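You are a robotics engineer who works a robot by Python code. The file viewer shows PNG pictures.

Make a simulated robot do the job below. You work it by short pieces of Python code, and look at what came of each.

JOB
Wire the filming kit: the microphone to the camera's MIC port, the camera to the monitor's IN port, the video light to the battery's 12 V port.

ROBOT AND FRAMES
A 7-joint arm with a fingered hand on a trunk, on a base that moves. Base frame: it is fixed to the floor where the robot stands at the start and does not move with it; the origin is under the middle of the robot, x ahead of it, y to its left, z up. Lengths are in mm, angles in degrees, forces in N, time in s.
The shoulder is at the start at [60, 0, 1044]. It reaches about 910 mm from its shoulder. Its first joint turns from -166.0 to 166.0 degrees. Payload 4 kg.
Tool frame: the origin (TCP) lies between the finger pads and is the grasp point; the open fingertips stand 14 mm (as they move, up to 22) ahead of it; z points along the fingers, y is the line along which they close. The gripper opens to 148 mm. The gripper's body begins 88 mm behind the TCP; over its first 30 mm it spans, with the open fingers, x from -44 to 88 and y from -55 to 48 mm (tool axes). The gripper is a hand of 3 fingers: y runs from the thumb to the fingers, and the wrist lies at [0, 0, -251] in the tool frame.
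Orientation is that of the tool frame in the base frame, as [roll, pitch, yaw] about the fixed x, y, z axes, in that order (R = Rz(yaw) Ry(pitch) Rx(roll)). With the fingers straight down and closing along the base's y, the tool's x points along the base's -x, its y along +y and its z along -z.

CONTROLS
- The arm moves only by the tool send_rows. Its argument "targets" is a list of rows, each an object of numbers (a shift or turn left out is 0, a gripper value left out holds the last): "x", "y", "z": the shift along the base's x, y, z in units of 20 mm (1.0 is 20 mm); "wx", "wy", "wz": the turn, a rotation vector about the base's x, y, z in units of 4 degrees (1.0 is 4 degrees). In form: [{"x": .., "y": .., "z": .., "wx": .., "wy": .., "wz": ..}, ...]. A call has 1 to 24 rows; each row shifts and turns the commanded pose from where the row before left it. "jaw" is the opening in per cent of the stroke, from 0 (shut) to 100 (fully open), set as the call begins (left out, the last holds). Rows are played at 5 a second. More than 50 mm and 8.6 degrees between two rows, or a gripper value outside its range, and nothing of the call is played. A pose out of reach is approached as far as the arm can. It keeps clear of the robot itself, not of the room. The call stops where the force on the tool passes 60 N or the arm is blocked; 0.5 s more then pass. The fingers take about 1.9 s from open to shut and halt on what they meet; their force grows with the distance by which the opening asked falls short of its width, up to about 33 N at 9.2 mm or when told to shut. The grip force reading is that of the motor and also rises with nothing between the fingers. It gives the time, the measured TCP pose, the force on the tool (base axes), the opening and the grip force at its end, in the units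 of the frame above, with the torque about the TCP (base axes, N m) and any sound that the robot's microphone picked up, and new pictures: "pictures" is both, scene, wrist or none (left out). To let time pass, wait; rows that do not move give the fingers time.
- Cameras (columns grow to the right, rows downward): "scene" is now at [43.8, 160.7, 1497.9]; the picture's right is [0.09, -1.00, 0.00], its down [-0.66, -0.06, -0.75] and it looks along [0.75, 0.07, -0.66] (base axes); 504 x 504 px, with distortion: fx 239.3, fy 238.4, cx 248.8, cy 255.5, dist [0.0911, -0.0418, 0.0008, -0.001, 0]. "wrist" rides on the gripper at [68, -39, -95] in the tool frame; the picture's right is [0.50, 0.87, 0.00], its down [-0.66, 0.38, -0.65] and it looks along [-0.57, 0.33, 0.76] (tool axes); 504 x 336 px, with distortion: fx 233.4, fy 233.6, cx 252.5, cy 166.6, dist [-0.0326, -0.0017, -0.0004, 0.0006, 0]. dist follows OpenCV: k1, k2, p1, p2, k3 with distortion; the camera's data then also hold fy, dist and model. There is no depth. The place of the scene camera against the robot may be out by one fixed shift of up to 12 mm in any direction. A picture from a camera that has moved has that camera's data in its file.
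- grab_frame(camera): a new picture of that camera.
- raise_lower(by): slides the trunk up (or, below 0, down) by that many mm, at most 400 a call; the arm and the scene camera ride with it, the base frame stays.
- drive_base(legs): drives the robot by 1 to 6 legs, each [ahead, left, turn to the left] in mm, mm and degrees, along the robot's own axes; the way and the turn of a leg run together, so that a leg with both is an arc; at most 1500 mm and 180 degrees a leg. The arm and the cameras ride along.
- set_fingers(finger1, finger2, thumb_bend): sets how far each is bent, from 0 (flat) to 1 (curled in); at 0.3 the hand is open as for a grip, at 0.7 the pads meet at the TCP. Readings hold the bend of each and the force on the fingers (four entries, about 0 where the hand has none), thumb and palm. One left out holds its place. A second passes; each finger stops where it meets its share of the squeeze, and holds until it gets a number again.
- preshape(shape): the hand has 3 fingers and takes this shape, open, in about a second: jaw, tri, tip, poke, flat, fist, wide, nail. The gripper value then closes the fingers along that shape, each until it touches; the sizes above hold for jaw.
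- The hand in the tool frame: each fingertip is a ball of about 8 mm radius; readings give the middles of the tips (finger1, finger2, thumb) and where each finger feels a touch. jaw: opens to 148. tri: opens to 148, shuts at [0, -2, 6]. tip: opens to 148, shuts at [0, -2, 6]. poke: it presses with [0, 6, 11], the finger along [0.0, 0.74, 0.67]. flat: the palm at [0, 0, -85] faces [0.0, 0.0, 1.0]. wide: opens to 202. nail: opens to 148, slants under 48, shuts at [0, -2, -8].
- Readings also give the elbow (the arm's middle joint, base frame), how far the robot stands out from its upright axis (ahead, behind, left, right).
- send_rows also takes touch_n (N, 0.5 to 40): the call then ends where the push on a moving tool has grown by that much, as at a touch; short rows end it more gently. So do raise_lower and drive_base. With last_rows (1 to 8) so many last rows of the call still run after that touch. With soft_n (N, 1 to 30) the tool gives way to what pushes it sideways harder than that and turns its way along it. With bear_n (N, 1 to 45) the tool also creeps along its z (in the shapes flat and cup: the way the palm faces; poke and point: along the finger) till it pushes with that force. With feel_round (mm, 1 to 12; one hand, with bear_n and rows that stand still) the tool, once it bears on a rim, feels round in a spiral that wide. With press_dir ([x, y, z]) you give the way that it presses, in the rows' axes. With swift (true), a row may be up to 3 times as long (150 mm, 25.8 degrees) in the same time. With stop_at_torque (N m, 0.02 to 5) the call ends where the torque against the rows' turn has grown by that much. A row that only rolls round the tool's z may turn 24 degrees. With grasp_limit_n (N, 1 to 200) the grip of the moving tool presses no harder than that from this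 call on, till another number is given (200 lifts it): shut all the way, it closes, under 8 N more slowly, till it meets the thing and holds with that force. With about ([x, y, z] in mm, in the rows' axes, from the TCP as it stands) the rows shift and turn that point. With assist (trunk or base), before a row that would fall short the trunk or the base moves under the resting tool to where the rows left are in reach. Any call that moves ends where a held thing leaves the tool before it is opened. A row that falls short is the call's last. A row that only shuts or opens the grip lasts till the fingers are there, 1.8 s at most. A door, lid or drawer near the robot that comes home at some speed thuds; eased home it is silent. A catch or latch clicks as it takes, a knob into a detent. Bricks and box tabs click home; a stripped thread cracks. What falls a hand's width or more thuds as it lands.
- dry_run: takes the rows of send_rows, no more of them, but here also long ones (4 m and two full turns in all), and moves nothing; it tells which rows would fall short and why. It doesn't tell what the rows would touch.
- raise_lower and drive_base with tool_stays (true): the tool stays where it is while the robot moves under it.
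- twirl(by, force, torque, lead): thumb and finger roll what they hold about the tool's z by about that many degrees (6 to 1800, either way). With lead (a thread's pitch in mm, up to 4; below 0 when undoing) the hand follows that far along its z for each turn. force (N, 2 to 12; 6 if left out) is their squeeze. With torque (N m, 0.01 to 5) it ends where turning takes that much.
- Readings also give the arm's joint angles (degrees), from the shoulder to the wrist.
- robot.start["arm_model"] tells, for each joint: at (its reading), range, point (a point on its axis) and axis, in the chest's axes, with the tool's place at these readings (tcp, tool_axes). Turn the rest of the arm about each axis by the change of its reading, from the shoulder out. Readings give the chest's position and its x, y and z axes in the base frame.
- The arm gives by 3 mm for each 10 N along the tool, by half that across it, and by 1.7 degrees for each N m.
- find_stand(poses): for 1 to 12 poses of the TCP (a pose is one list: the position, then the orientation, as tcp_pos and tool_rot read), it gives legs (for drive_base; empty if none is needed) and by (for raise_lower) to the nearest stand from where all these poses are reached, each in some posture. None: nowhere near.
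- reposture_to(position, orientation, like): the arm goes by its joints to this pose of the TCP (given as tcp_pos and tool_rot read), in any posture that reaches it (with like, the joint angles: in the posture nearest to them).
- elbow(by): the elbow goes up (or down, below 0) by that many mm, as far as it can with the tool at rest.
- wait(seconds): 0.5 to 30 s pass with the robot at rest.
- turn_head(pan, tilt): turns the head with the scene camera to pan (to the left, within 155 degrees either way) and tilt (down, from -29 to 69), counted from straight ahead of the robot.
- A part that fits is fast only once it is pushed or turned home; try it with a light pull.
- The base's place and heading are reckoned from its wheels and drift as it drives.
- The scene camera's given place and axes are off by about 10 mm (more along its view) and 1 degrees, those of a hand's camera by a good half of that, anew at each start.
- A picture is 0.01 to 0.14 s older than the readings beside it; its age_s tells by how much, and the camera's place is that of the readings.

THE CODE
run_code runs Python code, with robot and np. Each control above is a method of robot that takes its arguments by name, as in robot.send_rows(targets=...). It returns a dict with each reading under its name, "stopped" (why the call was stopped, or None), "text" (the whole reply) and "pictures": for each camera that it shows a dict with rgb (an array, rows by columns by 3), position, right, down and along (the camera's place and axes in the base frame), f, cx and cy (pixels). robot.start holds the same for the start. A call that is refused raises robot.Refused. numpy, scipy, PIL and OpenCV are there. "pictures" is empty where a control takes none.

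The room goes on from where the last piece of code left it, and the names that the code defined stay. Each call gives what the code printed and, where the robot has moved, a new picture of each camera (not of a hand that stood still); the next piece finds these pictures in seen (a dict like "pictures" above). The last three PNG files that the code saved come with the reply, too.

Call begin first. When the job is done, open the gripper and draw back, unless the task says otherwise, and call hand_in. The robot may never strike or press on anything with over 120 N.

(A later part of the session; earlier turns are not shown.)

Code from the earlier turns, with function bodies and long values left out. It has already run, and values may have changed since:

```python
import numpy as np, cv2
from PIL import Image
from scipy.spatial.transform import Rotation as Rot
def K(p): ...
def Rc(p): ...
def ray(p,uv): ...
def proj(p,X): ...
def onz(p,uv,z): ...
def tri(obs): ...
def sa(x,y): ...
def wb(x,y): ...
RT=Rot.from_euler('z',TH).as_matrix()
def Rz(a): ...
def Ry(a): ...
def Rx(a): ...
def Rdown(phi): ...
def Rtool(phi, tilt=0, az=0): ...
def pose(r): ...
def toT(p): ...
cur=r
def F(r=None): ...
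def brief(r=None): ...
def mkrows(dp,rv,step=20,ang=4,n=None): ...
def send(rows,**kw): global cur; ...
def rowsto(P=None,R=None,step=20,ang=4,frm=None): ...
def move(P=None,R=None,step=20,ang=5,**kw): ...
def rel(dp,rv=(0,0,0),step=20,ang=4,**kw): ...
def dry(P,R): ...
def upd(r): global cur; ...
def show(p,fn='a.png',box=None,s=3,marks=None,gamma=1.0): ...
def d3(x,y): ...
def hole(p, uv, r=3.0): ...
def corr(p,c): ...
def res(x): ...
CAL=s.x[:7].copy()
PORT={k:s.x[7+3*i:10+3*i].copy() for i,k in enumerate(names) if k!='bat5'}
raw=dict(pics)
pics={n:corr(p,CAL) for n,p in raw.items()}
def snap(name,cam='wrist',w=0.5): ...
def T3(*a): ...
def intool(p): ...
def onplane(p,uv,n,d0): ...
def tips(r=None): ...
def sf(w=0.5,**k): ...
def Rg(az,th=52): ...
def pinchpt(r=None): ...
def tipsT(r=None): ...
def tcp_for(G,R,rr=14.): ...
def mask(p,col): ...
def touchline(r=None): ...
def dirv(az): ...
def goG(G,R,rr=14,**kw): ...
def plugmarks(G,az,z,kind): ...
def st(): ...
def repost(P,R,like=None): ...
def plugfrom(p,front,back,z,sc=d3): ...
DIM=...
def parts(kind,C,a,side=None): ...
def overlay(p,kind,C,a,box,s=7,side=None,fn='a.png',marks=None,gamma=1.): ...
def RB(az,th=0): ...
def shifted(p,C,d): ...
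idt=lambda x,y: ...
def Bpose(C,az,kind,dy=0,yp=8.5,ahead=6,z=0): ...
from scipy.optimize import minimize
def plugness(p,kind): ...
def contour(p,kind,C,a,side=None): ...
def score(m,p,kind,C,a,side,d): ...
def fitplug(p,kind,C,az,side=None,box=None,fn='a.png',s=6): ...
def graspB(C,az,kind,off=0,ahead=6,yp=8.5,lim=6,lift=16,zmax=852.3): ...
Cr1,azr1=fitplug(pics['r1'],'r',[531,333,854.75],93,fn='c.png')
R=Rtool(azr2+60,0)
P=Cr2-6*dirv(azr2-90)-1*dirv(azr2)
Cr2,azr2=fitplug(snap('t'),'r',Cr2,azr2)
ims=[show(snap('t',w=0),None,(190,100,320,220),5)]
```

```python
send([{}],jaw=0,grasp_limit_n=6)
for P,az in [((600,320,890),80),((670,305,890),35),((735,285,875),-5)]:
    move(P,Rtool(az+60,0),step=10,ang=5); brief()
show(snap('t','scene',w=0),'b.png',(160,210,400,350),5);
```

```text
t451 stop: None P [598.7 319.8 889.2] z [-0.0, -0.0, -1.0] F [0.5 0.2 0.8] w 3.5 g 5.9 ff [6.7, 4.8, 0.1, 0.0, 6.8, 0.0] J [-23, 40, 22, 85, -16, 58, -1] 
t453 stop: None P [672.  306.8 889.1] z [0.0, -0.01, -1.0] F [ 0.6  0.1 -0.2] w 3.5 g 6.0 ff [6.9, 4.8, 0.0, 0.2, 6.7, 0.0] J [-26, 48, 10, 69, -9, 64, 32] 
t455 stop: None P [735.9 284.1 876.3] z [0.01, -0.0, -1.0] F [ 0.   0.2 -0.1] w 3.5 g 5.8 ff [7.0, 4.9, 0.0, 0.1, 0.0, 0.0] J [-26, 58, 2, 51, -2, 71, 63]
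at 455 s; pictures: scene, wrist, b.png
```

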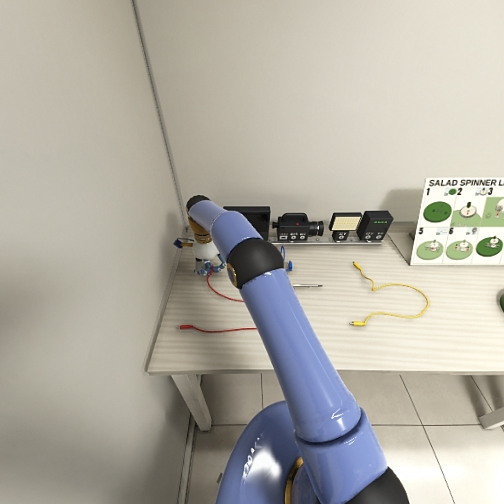

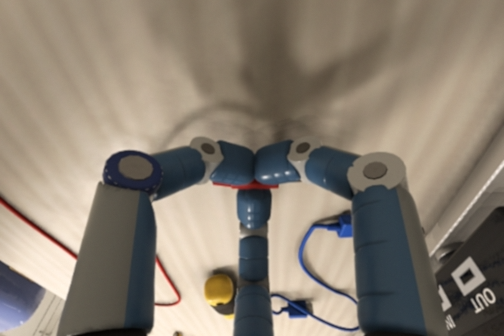

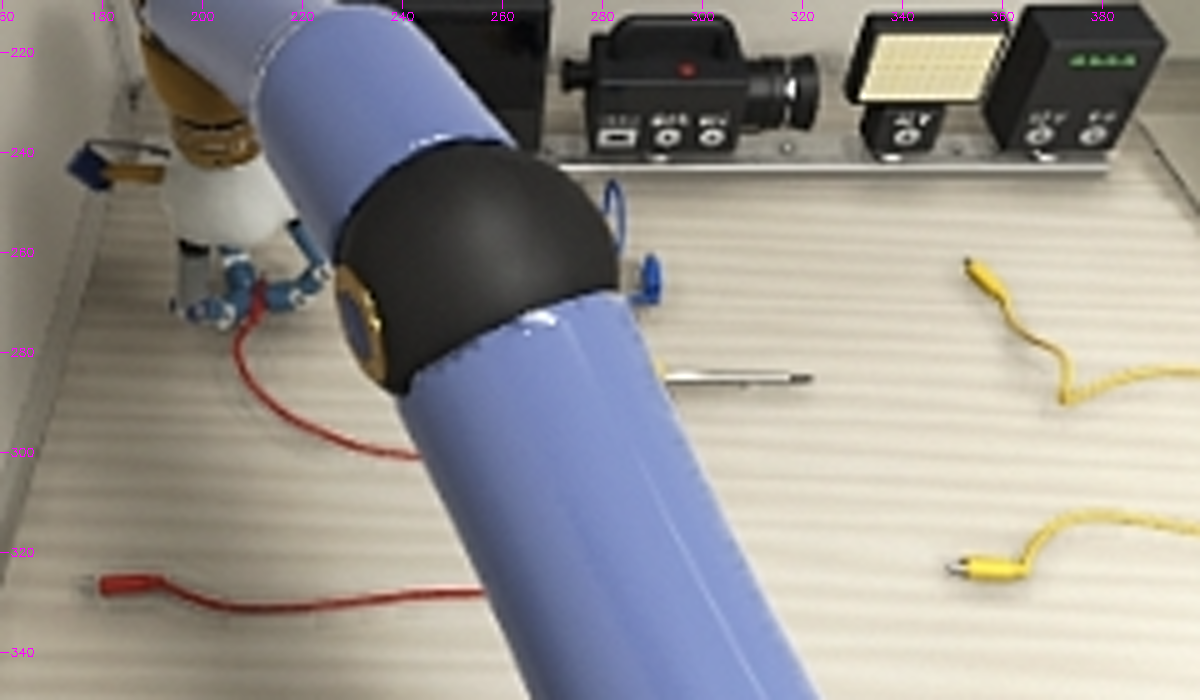

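```python
move([735,285,860],Rtool(68,0),step=6); rel([0,0,-13],step=1.5,touch_n=1.5); brief()
send([{}]*3,jaw=17); rel([0,0,22],step=6)
Cr2,azr2=fitplug(snap('t'),'r',[736,279,854.75],8,fn='b.png')
P,R=Bpose(Cr2,azr2,'r',z=885,ahead=4.5,yp=6); move(P,R,step=8); send([{}]*2,jaw=24); brief()
p=snap('t'); Cr2,azr2=fitplug(p,'r',Cr2,azr2); show(p,'c.png',s=2);
```

```text
STOPPED stopped in row 9: the force on the tool changed by as much as was asked; the commanded pose now lies on the row's line, as far along as the tool got
t459 stop: stopped in row 9: the force on the tool changed by as much as was asked; the commanded pose now lies on the row's line, as far along as the tool got P [733.1 285.3 850.3] z [-0.0, -0.0, -1.0] F [-0.6  0.4  1.7] w 4.0 g 6.1 ff [0.1, 5.4, 0.0, 0.0, 7.6, 0.1] J [-26, 60, 4, 52, -4, 69, 51] 
fit [733.3 279.  854.8] az 10.9 score 72 moved [-2.7  0.   0. ]
t464 stop: None P [720.  273.3 885.2] z [0.0, -0.0, -1.0] F [ 0.1 -0.2  0.1] w 34.1 g 0.1 ff [0.0, 0.0, 0.0, 0.1, 0.1, 0.0] J [-22, 54, 10, 58, -9, 69, 20] 
fit [727.3 277.3 854.8] az 4.4 score 67 moved [-6.  -1.7  0. ]
at 465 s; pictures: scene, wrist, b.png, a.png, c.png
```

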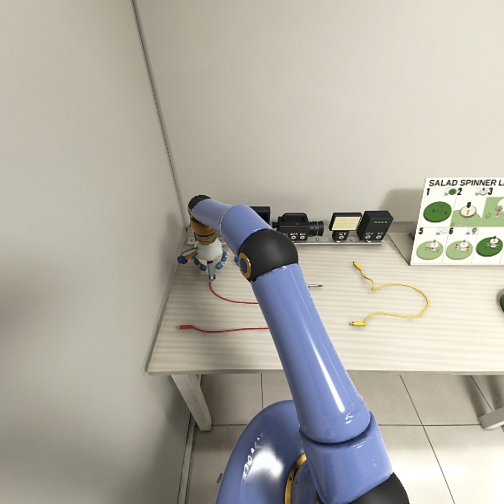

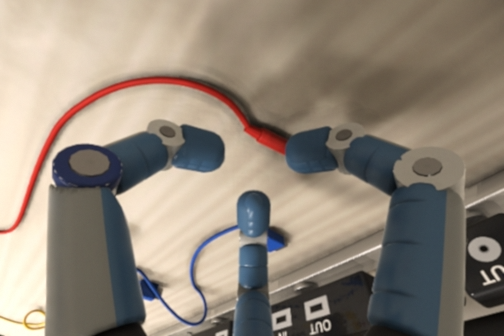

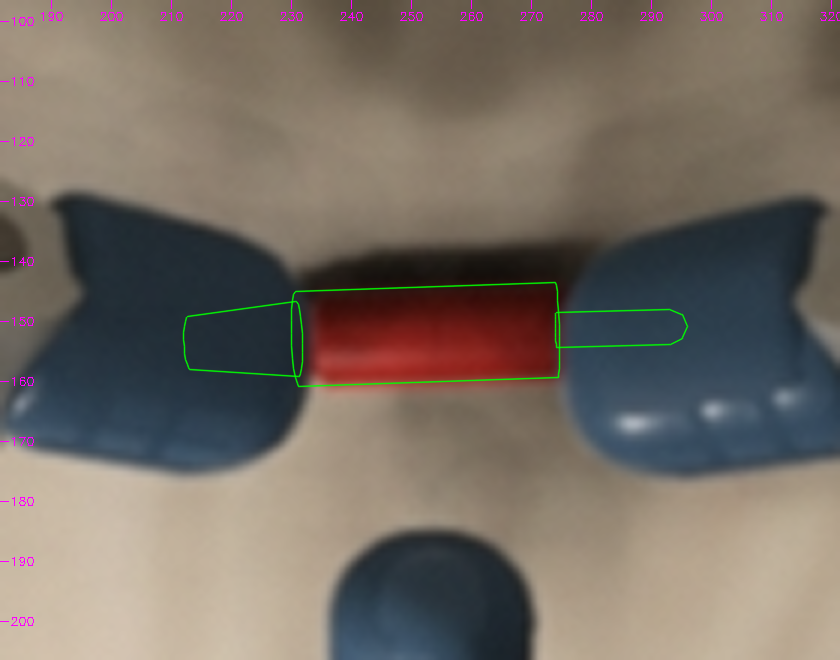

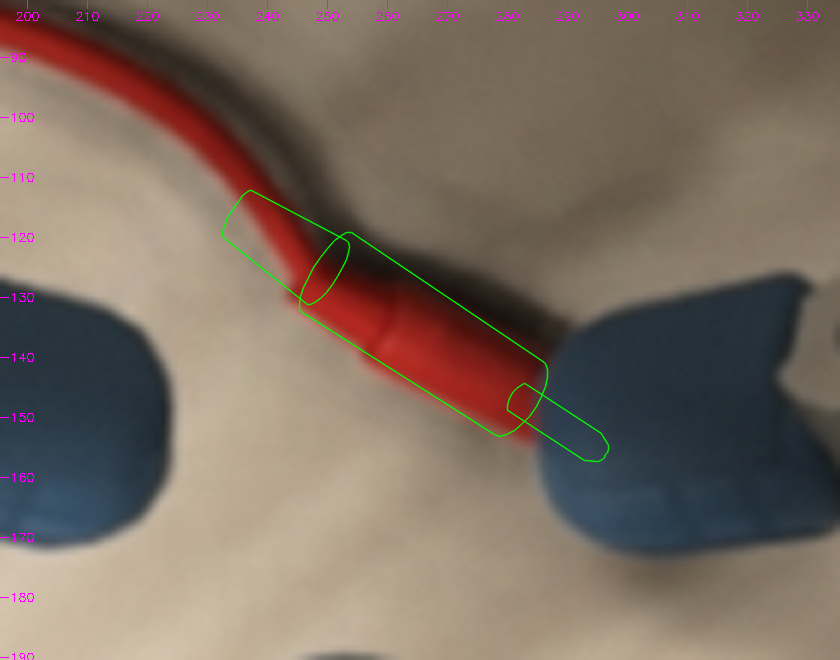

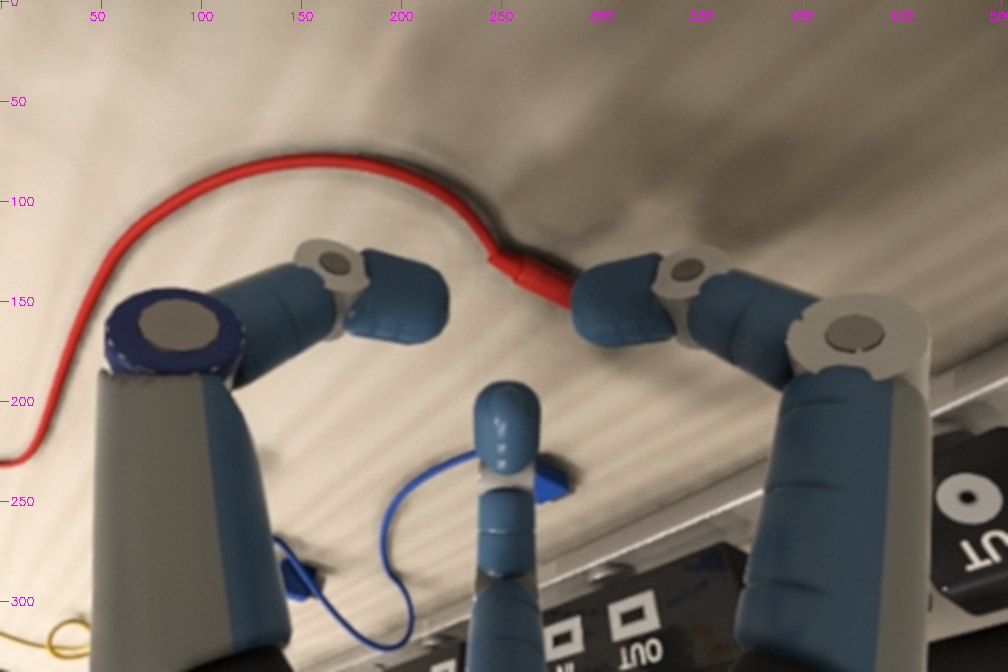

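```python
def look(C,az,kind,side=None,z=885,camaz=120,R=None,d=38,fn='a.png',**kw):
    P=np.array(C,float)+dirv(az+camaz+180)*d; P[2]=z
    move(P,RB(az) if R is None else R,step=10,ang=6)
    p=snap('look'); C2,a2=fitplug(p,kind,C,az,side=side,fn=fn,**kw); return C2,a2
Cr2,azr2=look([735,279,854.75],9,'r')
p=pics['look']; show(p,'b.png',s=2);
```

```text
fit [736.3 278.6 854.8] az 10.7 score 122 moved [ 1.3 -0.4  0. ]
at 467 s; pictures: scene, wrist, a.png, b.png
```

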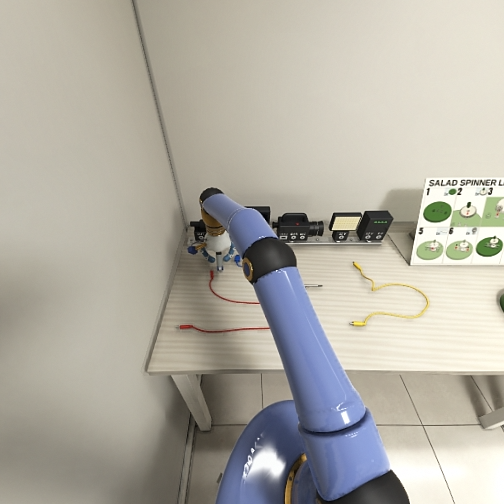

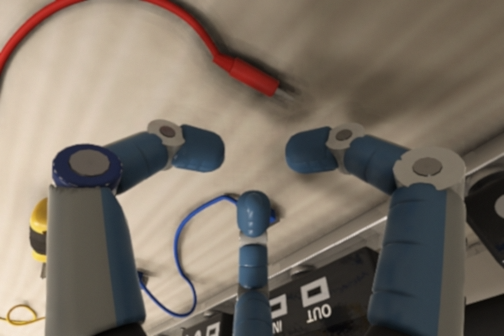

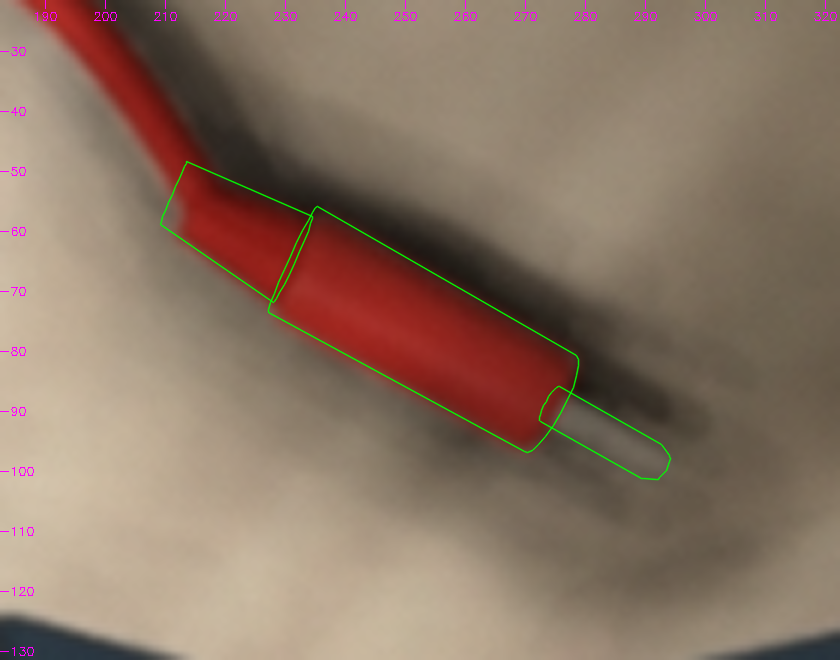

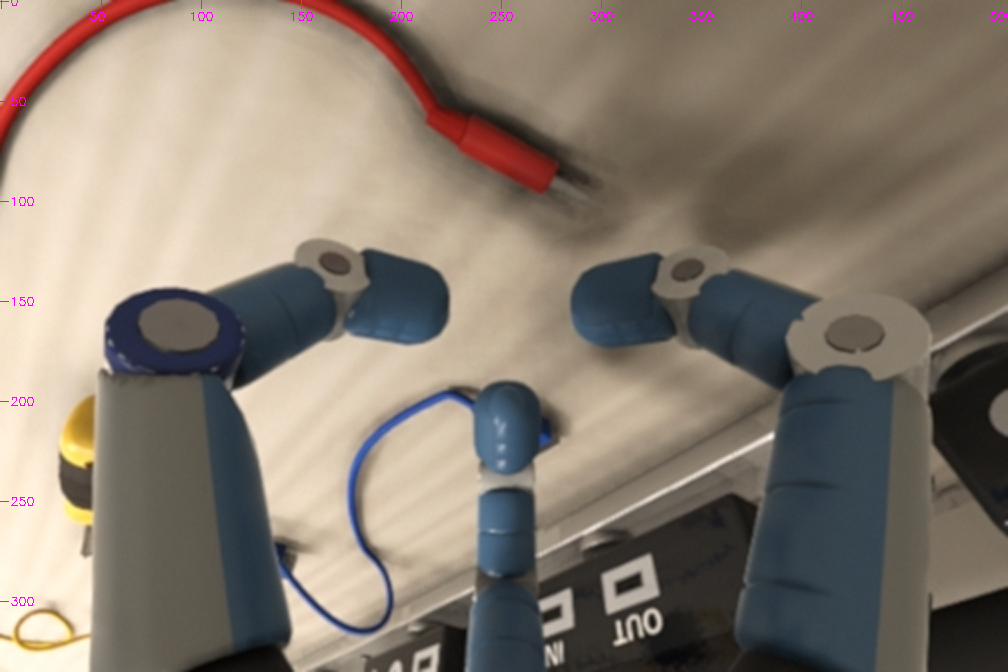

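```python
DIM['r'].update(L=25.6,R=4.55,bl=10,b0=3.5,b1=2.3)
def downB(C,az,kind,dy,jaw,ahead,yp,zmax=852):
    P,R=Bpose(C,az,kind,dy=dy,z=880,ahead=ahead,yp=yp)
    rows=rowsto(P,R,step=8,ang=5)+mkrows([0,0,-16],[0,0,0],step=5)
    send(rows,jaw=jaw)
    rel([0,0,-18],step=1.5,touch_n=1.5); z=pose(cur)[0][2]; brief(); st()
    ims=[show(snap('g0',w=0),None,(210,110,340,230),5)]
    ok=z<zmax
    if ok and dy:
        ab=(RT@pose(cur)[1]@np.array([0,yp,0])).tolist()
        rel([0,0,.5]); send(mkrows([0,0,0],[0,0,-dy],ang=3),about=ab); brief()
    p=snap('g1'); ims.append(show(p,None,(210,110,340,230),5))
    Image.fromarray(np.hstack(ims)).save('a.png'); return ok
print(downB(Cr2,azr2,'r',18,14,5,6))
C,a=fitplug(pics['g1'],'r',Cr2,azr2,fn='b.png'); P,R=pose(cur); print('in tool',R.T@(C-P),R.T@dirv(a))
```

```text
STOPPED stopped in row 11: the force on the tool changed by as much as was asked; the commanded pose now lies on the row's line, as far along as the tool got
t472 stop: stopped in row 11: the force on the tool changed by as much as was asked; the commanded pose now lies on the row's line, as far along as the tool got P [724.2 274.4 850.1] z [0.0, 0.0, -1.0] F [ 1.1 -0.4  1. ] w 20.5 g 0.1 ff [0.5, 0.5, 0.1, 0.0, 0.1, 0.0] J [-21, 57, 13, 59, -12, 65, 4] 
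   ff [0.5, 0.5, 0.1, 0.0, 0.1, 0.0] g 0.1 w 20.5 tips [[16.2, 9.1, -7.5], [-16.1, 9.1, -8.0], [0.0, -18.2, -8.0]] F [ 1.1 -0.4  1. ] touch [[14.9, 7.8, 0.3], [-15.6, 7.4, 0.6], None]
t474 stop: None P [723.4 276.6 851.3] z [0.01, -0.0, -1.0] F [0.7 0.1 0.3] w 20.7 g 0.1 ff [0.1, 0.0, 0.0, 0.1, 0.1, 0.0] J [-23, 56, 9, 59, -8, 65, 21] 
True
fit [736.8 281.4 854.8] az 7.2 score 77 moved [0.5 2.9 0. ]
in tool [ 2.4 13.6 -4.4] [-0.1  1.   0. ]
at 475 s; pictures: scene, wrist, a.png, b.png
```

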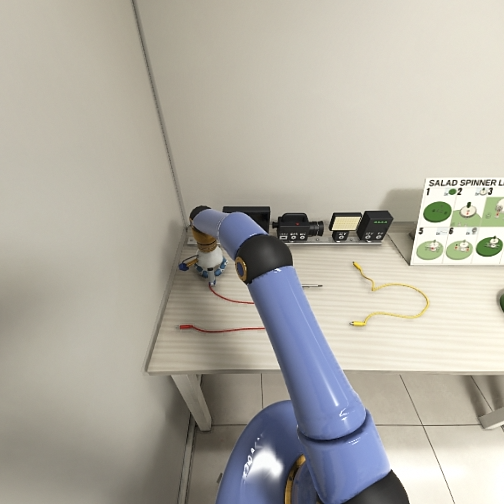

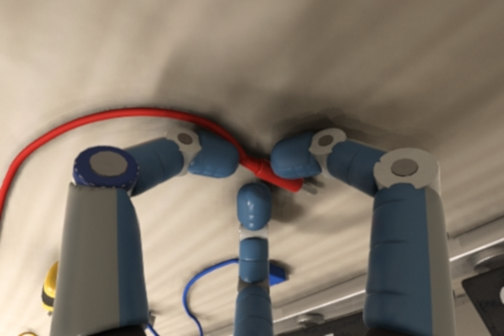

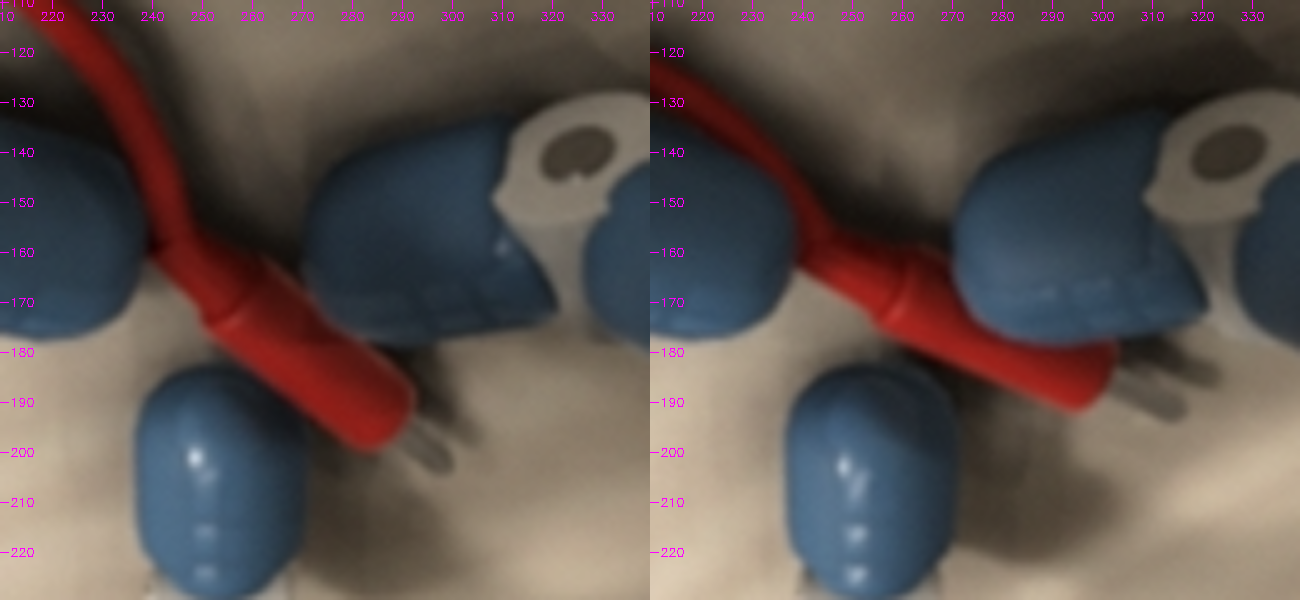

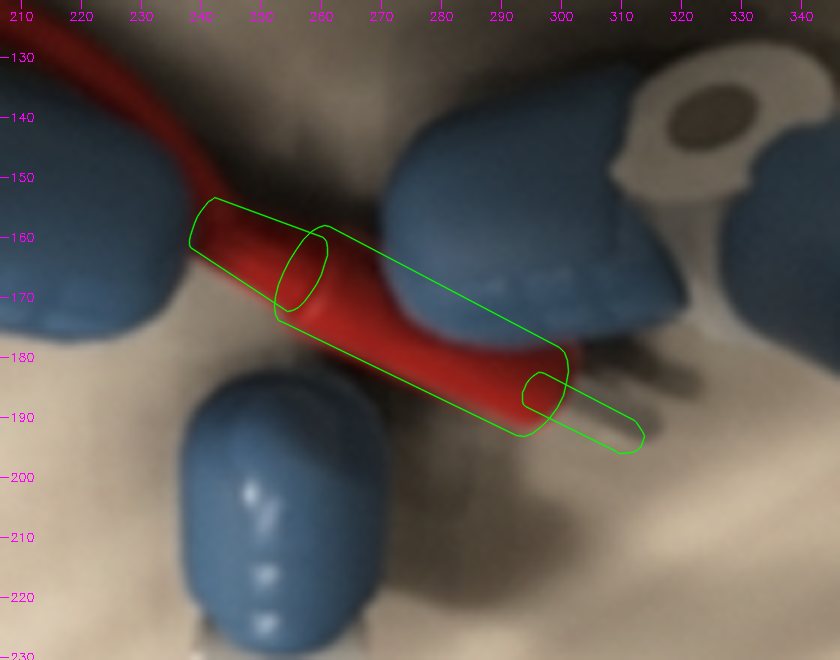

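```python
def closeB(dx=0,dy=0,lim=5,lift=16,bear=2.5):
    R=pose(cur)[1]
    if dx or dy: rel(R@np.array([dx,dy,0]),step=1.5)
    send([{}]*2,bear_n=bear)
    send([{}]*6,jaw=0,grasp_limit_n=lim,bear_n=bear); brief(); st()
    ims=[show(snap('g2',w=0),None,(210,110,340,230),6)]
    rel([0,0,lift],step=4); st()
    ims.append(show(snap('g3'),None,(210,110,340,230),6)); st()
    Image.fromarray(np.hstack(ims)).save('a.png')
closeB(2.3,0)
```

```text
t478 stop: None P [722.  277.8 848.8] z [0.01, -0.0, -1.0] F [ 0.  -0.3  2.1] w 10.8 g 4.9 ff [5.1, 3.0, 0.1, 0.0, 2.8, 0.0] J [-23, 57, 9, 59, -8, 65, 21] 
   ff [5.1, 3.0, 0.1, 0.0, 2.8, 0.0] g 4.9 w 10.8 tips [[11.3, 5.7, -9.5], [-9.7, 5.1, -9.2], [-0.1, -13.1, -9.5]] F [ 0.  -0.3  2.1] touch [[7.0, 5.8, -6.1], [-4.4, 5.4, -7.2], [1.2, -8.1, -5.4]]
   ff [3.8, 2.5, 0.1, 0.0, 1.8, 0.0] g 4.9 w 10.5 tips [[11.3, 5.7, -9.5], [-9.7, 5.1, -9.2], [-0.1, -13.1, -9.5]] F [-0.2  0.1  0.6] touch [[6.4, 5.0, -6.9], [-3.8, 6.1, -6.8], [0.7, -7.2, -8.0]]
   ff [3.9, 2.5, 0.1, 0.0, 1.9, 0.1] g 5.0 w 10.5 tips [[11.3, 5.7, -9.5], [-9.7, 5.1, -9.2], [-0.1, -13.1, -9.5]] F [-0.1  0.7 -0.3] touch [[6.4, 5.5, -6.7], [-4.0, 6.6, -8.3], [0.7, -7.6, -6.8]]
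at 479 s; pictures: scene, wrist, a.png
```

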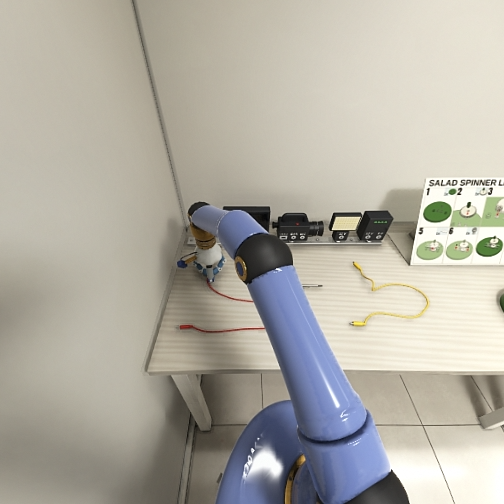

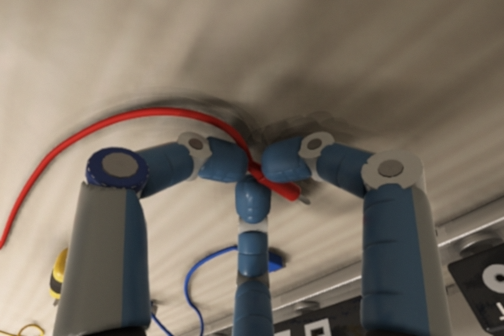

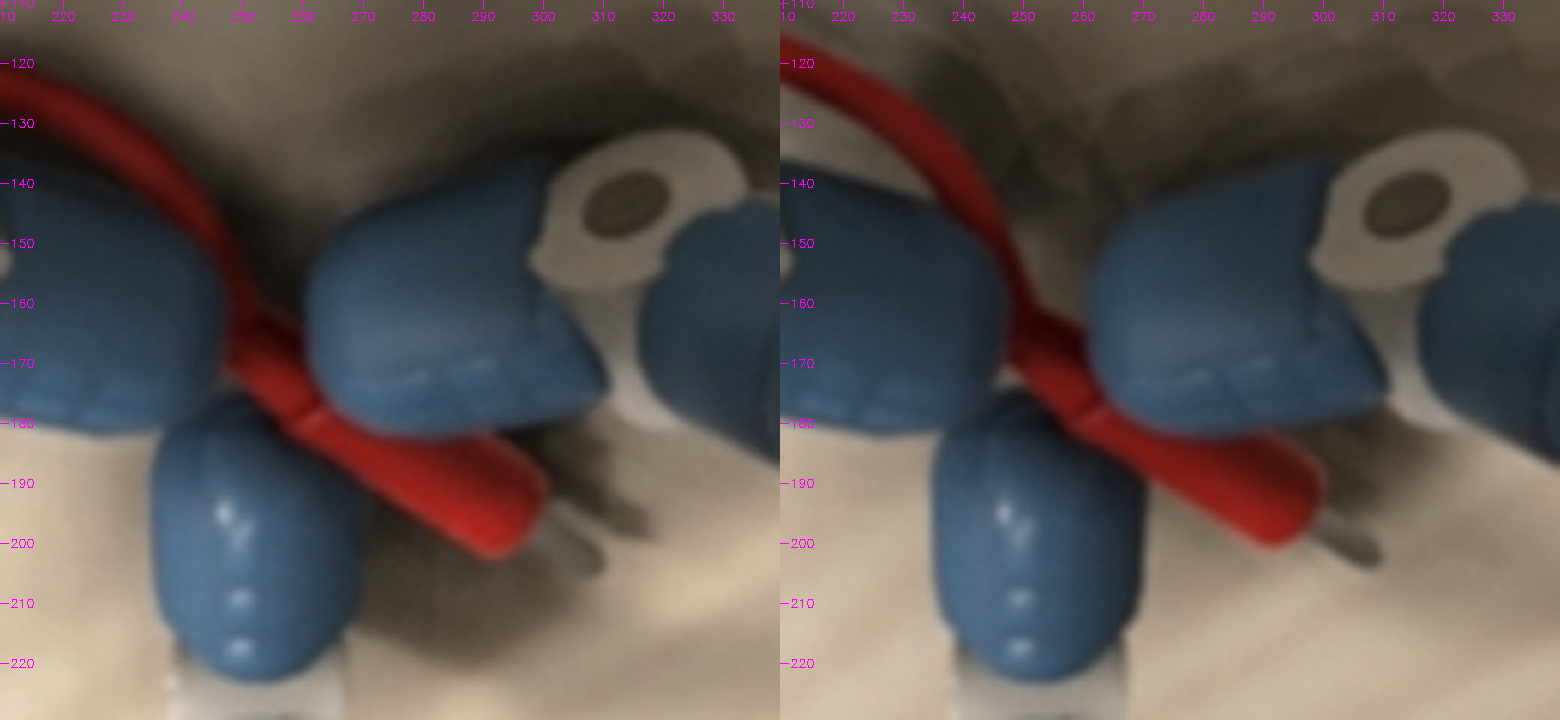

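```python
def axis_t(yaw,pit): # in tool frame; yaw>0 towards +x, pit>0 towards +z (nose down)
    y,p_=np.radians([yaw,pit]); return np.array([np.sin(y)*np.cos(p_),np.cos(y)*np.cos(p_),np.sin(p_)])
def fithand(p,kind,x0,sig,tip=None,fn='a.png',box=(230,140,340,230),s=9,gamma=.8,roll=0):
    # x = centre of the pinch section (x,y,z) on the axis at the body's back end, yaw, pitch
    q=intool(p); m=plugness(p,kind); d=DIM[kind]; x0=np.array(x0,float); sig=np.array(sig,float); x=x0.copy()
    side=np.array([np.cos(np.radians(roll)),0,np.sin(np.radians(roll))])
    def CA(x): a=axis_t(x[3],x[4]); return x[:3]+a*d['L']/2,a
    def cost(x,mm,dd):
        C,a=CA(x); c=-score(mm,q,kind,C,a,side,dd)+1.0*np.sum(((x-x0)/sig)**2)
        if tip is not None: c+=4*np.sum((proj(q,C+a*(d['L']/2+d['pl']-tipback(kind)))[0]-np.array(tip))**2)
        return c
    for dd,sg in [(2.5,1.5),(1.3,.7)]:
        mm=cv2.GaussianBlur(m,(0,0),sg)
        x=minimize(cost,x,args=(mm,dd),method='Nelder-Mead',options=dict(initial_simplex=np.vstack([x,x+np.diag([1,1,1,3,3])]),xatol=.03,fatol=.01,maxfev=800)).x
    C,a=CA(x); T=C+a*(d['L']/2+d['pl']); print('in hand',x,'tip',T,proj(q,T))
    fithand.img=overlay(q,kind,C,a,box,s,side,fn,gamma=gamma); return x,T,a
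def tipback(kind): return {'r':1.4,'y':2.3,'b':0}[kind]
x,T,a=fithand(pics['g2'],'r',[1,3,-5.7,0,0],[1,3,.7,8,1],tip=(307.8,202.6),fn='b.png')
x,T,a=fithand(pics['g3'],'r',x,[.7,.7,.7,2,3],tip=(307,201.6))
```

```text
in hand [ 1.1  4.  -5.6 -9.2  0.9] tip [-5.1 42.1 -5. ] [[309.4 204.2]]
in hand [  1.3   4.   -5.2 -11.6   4.3] tip [-6.5 41.7 -2.3] [[308.3 202.5]]
at 479 s; pictures: b.png, a.png
```

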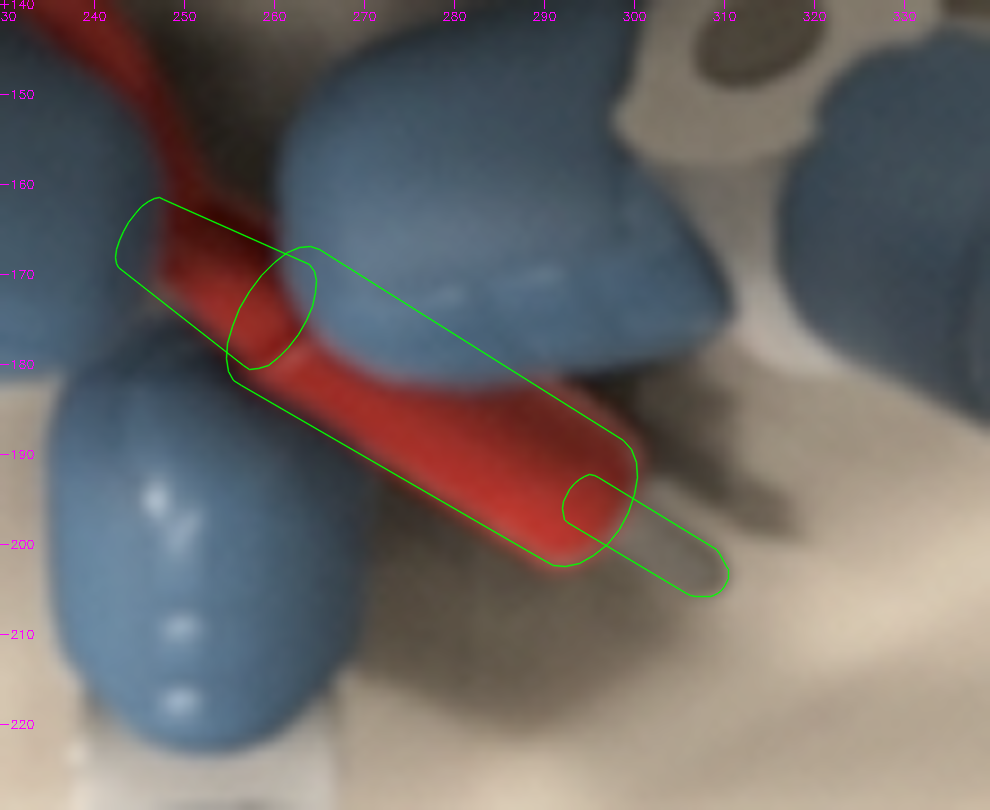

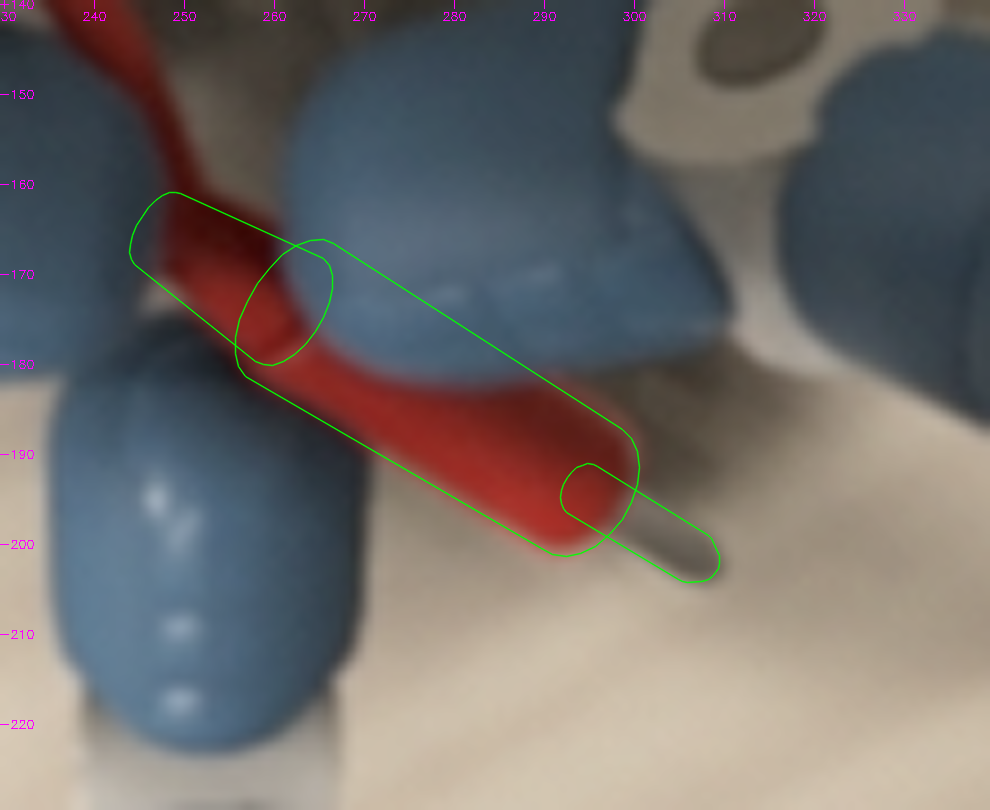

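```python
AZN=1.2; NN=dirv(AZN); LL=dirv(AZN+90); ZZ=np.array([0,0,1.])
def Rplug(a,alpha=0,roll=0,yaw=0):
    # plug axis a (tool) -> port normal, nose up by alpha; roll>0 leans the wrist to the left
    a=a/np.linalg.norm(a); up=np.array([0,0,-1.]); up=up-a*(up@a); up/=np.linalg.norm(up); lf=np.cross(up,a)
    return Rz(AZN+yaw)@Ry(-alpha)@Rx(-roll)@np.array([a,lf,up])
H=dict(T=np.array([-5.7,41.9,-3.7]),a=axis_t(-10.3,2.5),x=np.array([1.2,4,-5.4,-10.3,2.5]),kind='r')
def tipW(r=None): P,R=pose(r or cur); return P+R@H['T']
def goTip(X,R,**kw): return move(np.array(X)-R@H['T'],R,**kw)
def relp(n=0,l=0,z=0,**kw): return rel(NN*n+LL*l+ZZ*z,**kw)
def facept(p,uv,port): return onplane(p,uv,NN,port@NN)
def loc(X,port): d=np.array(X)-port; return np.array([d@NN,d@LL,d[2]])
R=Rplug(H['a'],4,-20); print(R)
port=PORT['mic']
rel([0,0,35],step=10)
dry(port-NN*15-R@H['T'],R)
goTip(port-NN*60+[0,-20,5],R,step=10); brief(); goTip(port-NN*18,R,step=6); brief()
p=snap('m1'); show(p,'a.png',s=2); show(p,'b.png',(270,160,370,250),10,marks=np.vstack([proj(p,port),proj(p,tipW())]),gamma=.7);
```

```text
[[-0.2  1.   0.1]
 [ 0.9  0.2  0.3]
 [ 0.3  0.2 -0.9]]
would fall short: row 3 (row 3: the arm is stretched; short by 10.0 mm and 2.0 degrees; the last pose is in reach with the trunk moved by 50.0 mm; with assist the robot looks for a place from which the rows are in reach)
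fingertips at the last pose, as now bent (base frame): [[739.0, 501.0, 904.0], [746.0, 483.0, 897.0], [726.0, 485.0, 897.0]]
t482 stop: None P [780.4 306.7 895.1] z [0.09, 0.34, -0.94] F [ 0.9  0.  -0.3] w 10.4 g 4.7 ff [3.8, 2.8, 0.0, 0.1, 1.9, 0.0] J [-13, 57, 18, 54, 2, 58, 9] 
t485 stop: None P [820.1 330.6 891.2] z [0.11, 0.35, -0.93] F [-0.6 -0.5  0.3] w 9.5 g 4.8 ff [3.6, 2.9, 0.0, 0.0, 2.4, 0.1] J [-20, 77, 10, 13, 7, 77, 9]
at 485 s; pictures: scene, wrist, a.png, b.png
```

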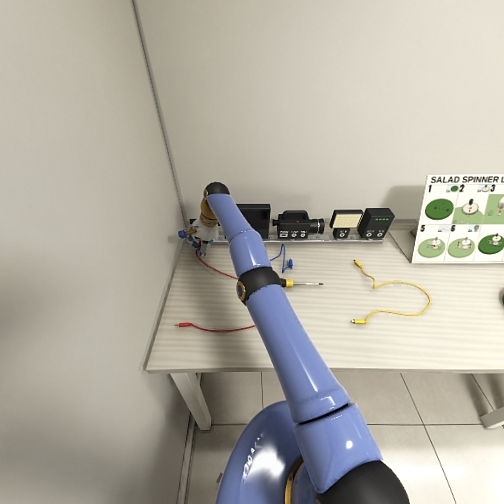

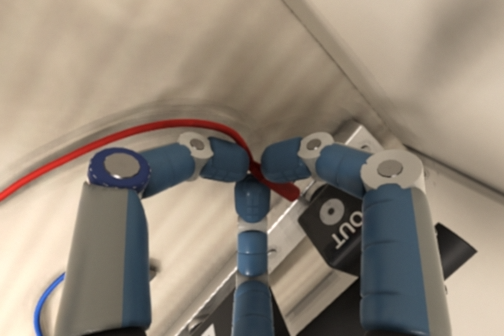

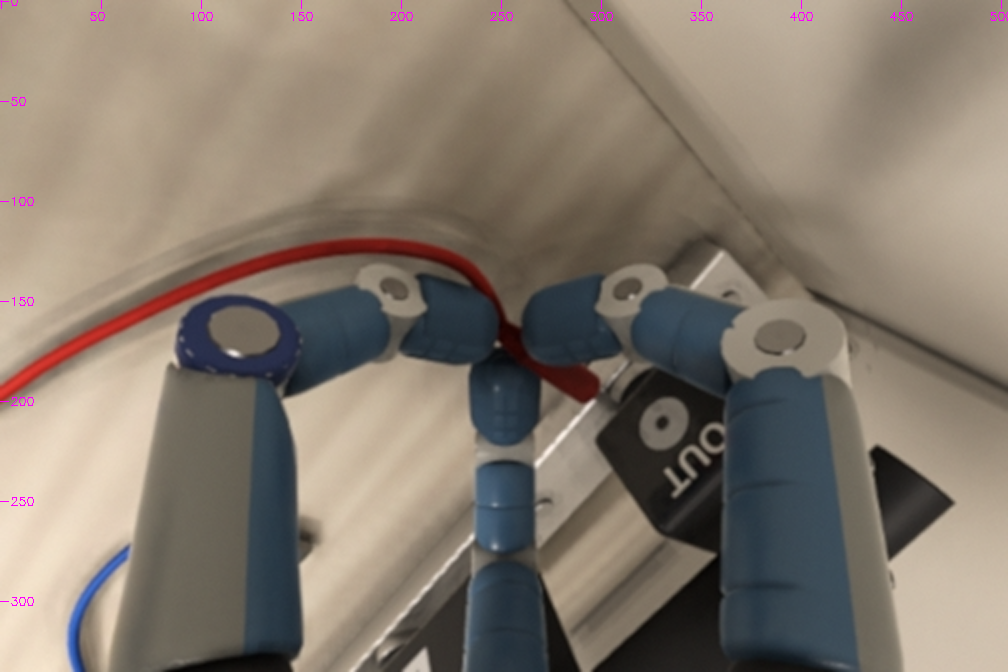

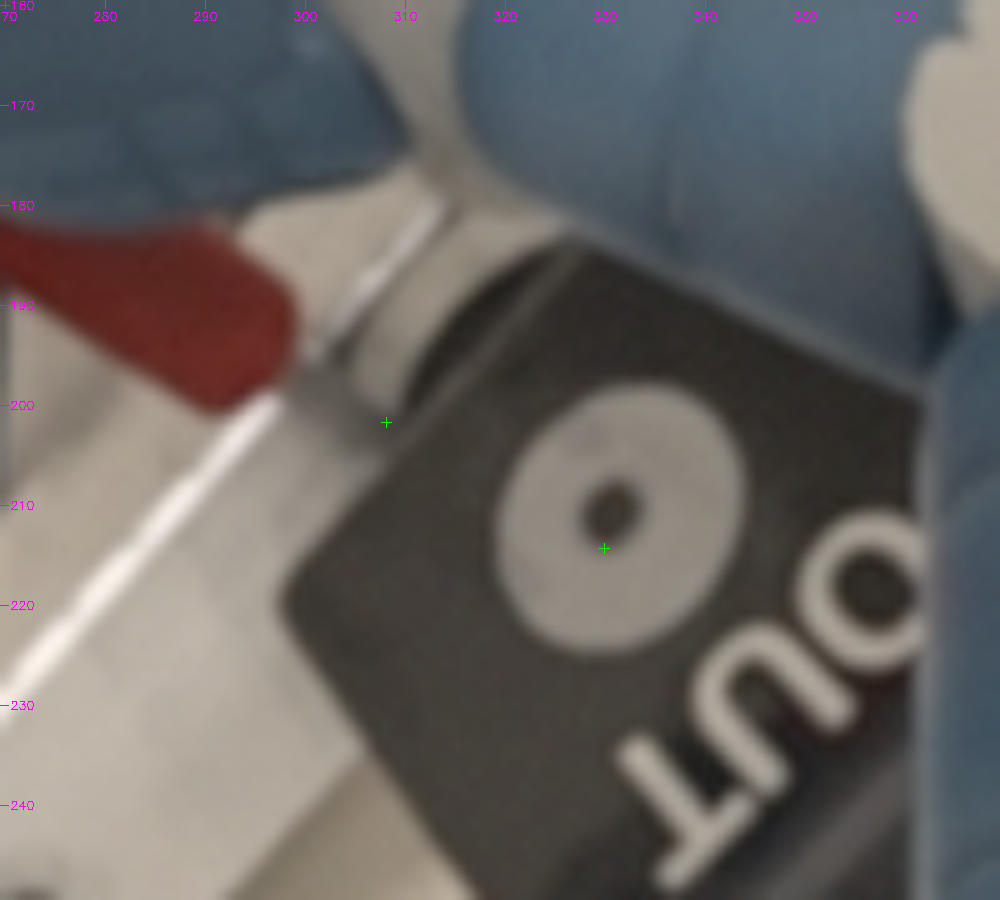

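```python
print(cur['trunk travel left (down, up)'],cur['chest position'])
relp(-30,step=8)
upd(robot.raise_lower(by=55,tool_stays=True)); brief()
upd(robot.drive_base(legs=[[35,0,0]],tool_stays=True)); brief(); print(cur['robot x, y, heading'],cur['chest position']); st()
goTip(port-NN*30,R,step=6); brief()
p=snap('m2'); show(p,'b.png',(270,160,370,250),10,marks=np.vstack([proj(p,port),proj(p,tipW())]),gamma=.7);
```

```text
[-472.0, 118.0] [118.5, 24.3, 1037.0]
t488 stop: None P [791.2 329.8 891.2] z [0.11, 0.35, -0.93] F [-0.6 -0.3 -0.5] w 9.0 g 5.1 ff [3.7, 3.1, 0.0, 0.0, 2.3, 0.1] J [-17, 64, 15, 47, 4, 56, 8] 
t489 stop: None P [791.5 330.4 891.3] z [0.11, 0.35, -0.93] F [ 0.2 -0.4 -0.2] w 9.0 g 5.1 ff [3.7, 3.0, 0.1, 0.0, 2.4, 0.0] J [-16, 57, 16, 63, 4, 47, 9] 
[152.2, 32.4, 11.6] [152.2, 32.7, 1090.0]
   ff [3.7, 3.0, 0.1, 0.0, 2.4, 0.0] g 5.1 w 9.0 tips [[11.3, 5.7, -9.5], [-9.9, 3.1, -9.2], [-0.5, -12.4, -8.6]] F [ 0.2 -0.4 -0.2] touch [[4.4, 5.7, -7.3], [-3.9, 5.5, -6.0], [0.8, -6.3, -6.8]]
t491 stop: None P [810.4 330.1 891.4] z [0.11, 0.35, -0.93] F [ 0.  -0.8  0. ] w 9.0 g 5.2 ff [3.8, 3.0, 0.0, 0.0, 2.3, 0.1] J [-16, 60, 15, 55, 4, 51, 8]
at 491 s; pictures: scene, wrist, b.png
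```

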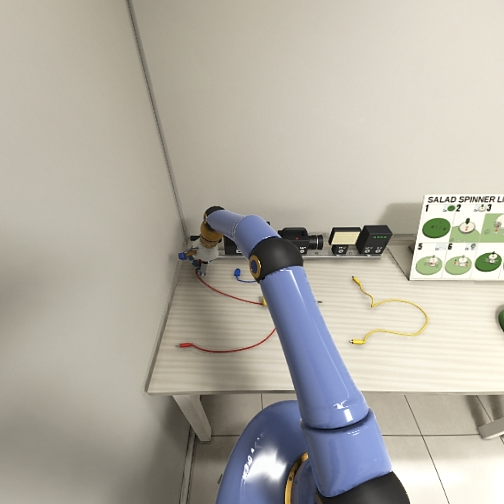

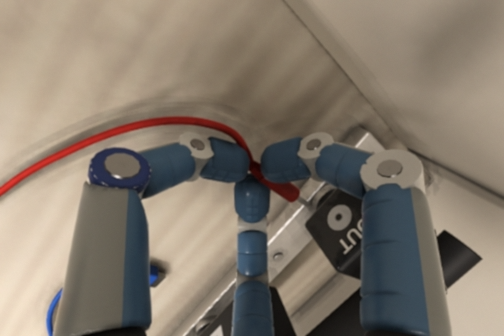

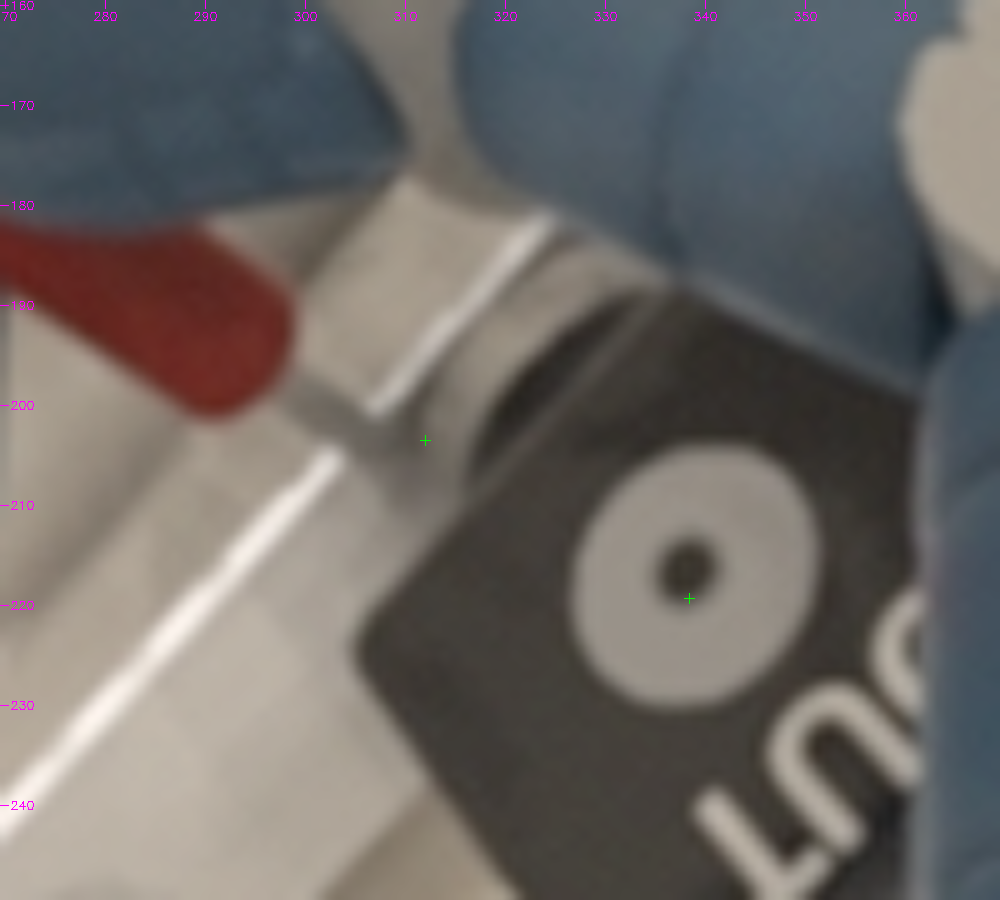

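```python
ws=[intool(p) for p in raw.values() if p['rgb'].shape[0]==336]
ps=np.array([w['position'] for w in ws]); print(len(ws),ps.mean(0),ps.std(0))
Rm=Rot.from_matrix([Rc(w) for w in ws]).mean(); print(np.round(np.std([(Rm.inv()*Rot.from_matrix(Rc(w))).as_rotvec(degrees=True) for w in ws],0),2).tolist(),np.round(Rm.as_matrix().T,3).tolist())
CAM0=dict(ws[0]); CAM0['position']=ps.mean(0); CAM0['right'],CAM0['down'],CAM0['along']=Rm.as_matrix().T
CAMT=corr(CAM0,CAL); print(CAMT['position'])
def intool(p):
    q=dict(CAMT); q['rgb']=p['rgb']; q['tips']=p['tips']; return q
def fromtcp(p,cam=None):
    cam=cam or CAMT; P,R=p['tcp']; q=dict(p); q['position']=P+R@cam['position']
    for k in ['right','down','along']: q[k]=R@cam[k]
    q['f'],q['fy']=cam['f'],cam['fy']; return q
def snap(name,cam='wrist',w=0.5):
    if w: upd(robot.wait(seconds=w))
    g=robot.grab_frame(camera=cam); p=toT(g['pictures'][cam]); p['tcp']=pose(cur); p['tips']=np.array(cur['fingertips']); raw[name]=p
    pics[name]=fromtcp(p) if cam=='wrist' else p
    return pics[name]
x,T,a=fithand(pics['g2'],'r',[1,3,-5.7,0,0],[1,3,.7,8,1],tip=(307.8,202.6),fn='b.png')
x,T,a=fithand(pics['m2'],'r',x,[.7,.7,.7,2,3])
for n in ['m1','m2']:
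    p=fromtcp(raw[n]); h=hole(p,{'m1':(330.5,211),'m2':(338.3,216.5)}[n]); print(n,h,facept(p,h,port),facept(pics[n],h,port),port)
```

```text
38 [ 66.9 -38.5 -94.6] [1.1 1.  1.2]
[0.06, 0.08, 0.09] [[0.5, 0.866, 0.001], [-0.655, 0.379, -0.654], [-0.566, 0.327, 0.757]]
[ 68.6 -41.3 -92.4]
in hand [ 0.6  2.3 -5.8 -9.6  1. ] tip [-5.9 40.3 -5.1] [[309.4 204.3]]
in hand [  1.2   2.3  -4.9 -12.3   1.4] tip [-7. 40. -4.] [[307.4 203.7]]
m1 [331.5 211.4] [882.  332.4 896.8] [882.  333.1 899.1] [882.  331.1 899.7]
m2 [338.9 217.2] [882.  332.7 899.5] [882.  332.4 898.9] [882.  331.1 899.7]
at 491 s; pictures: b.png, a.png
```

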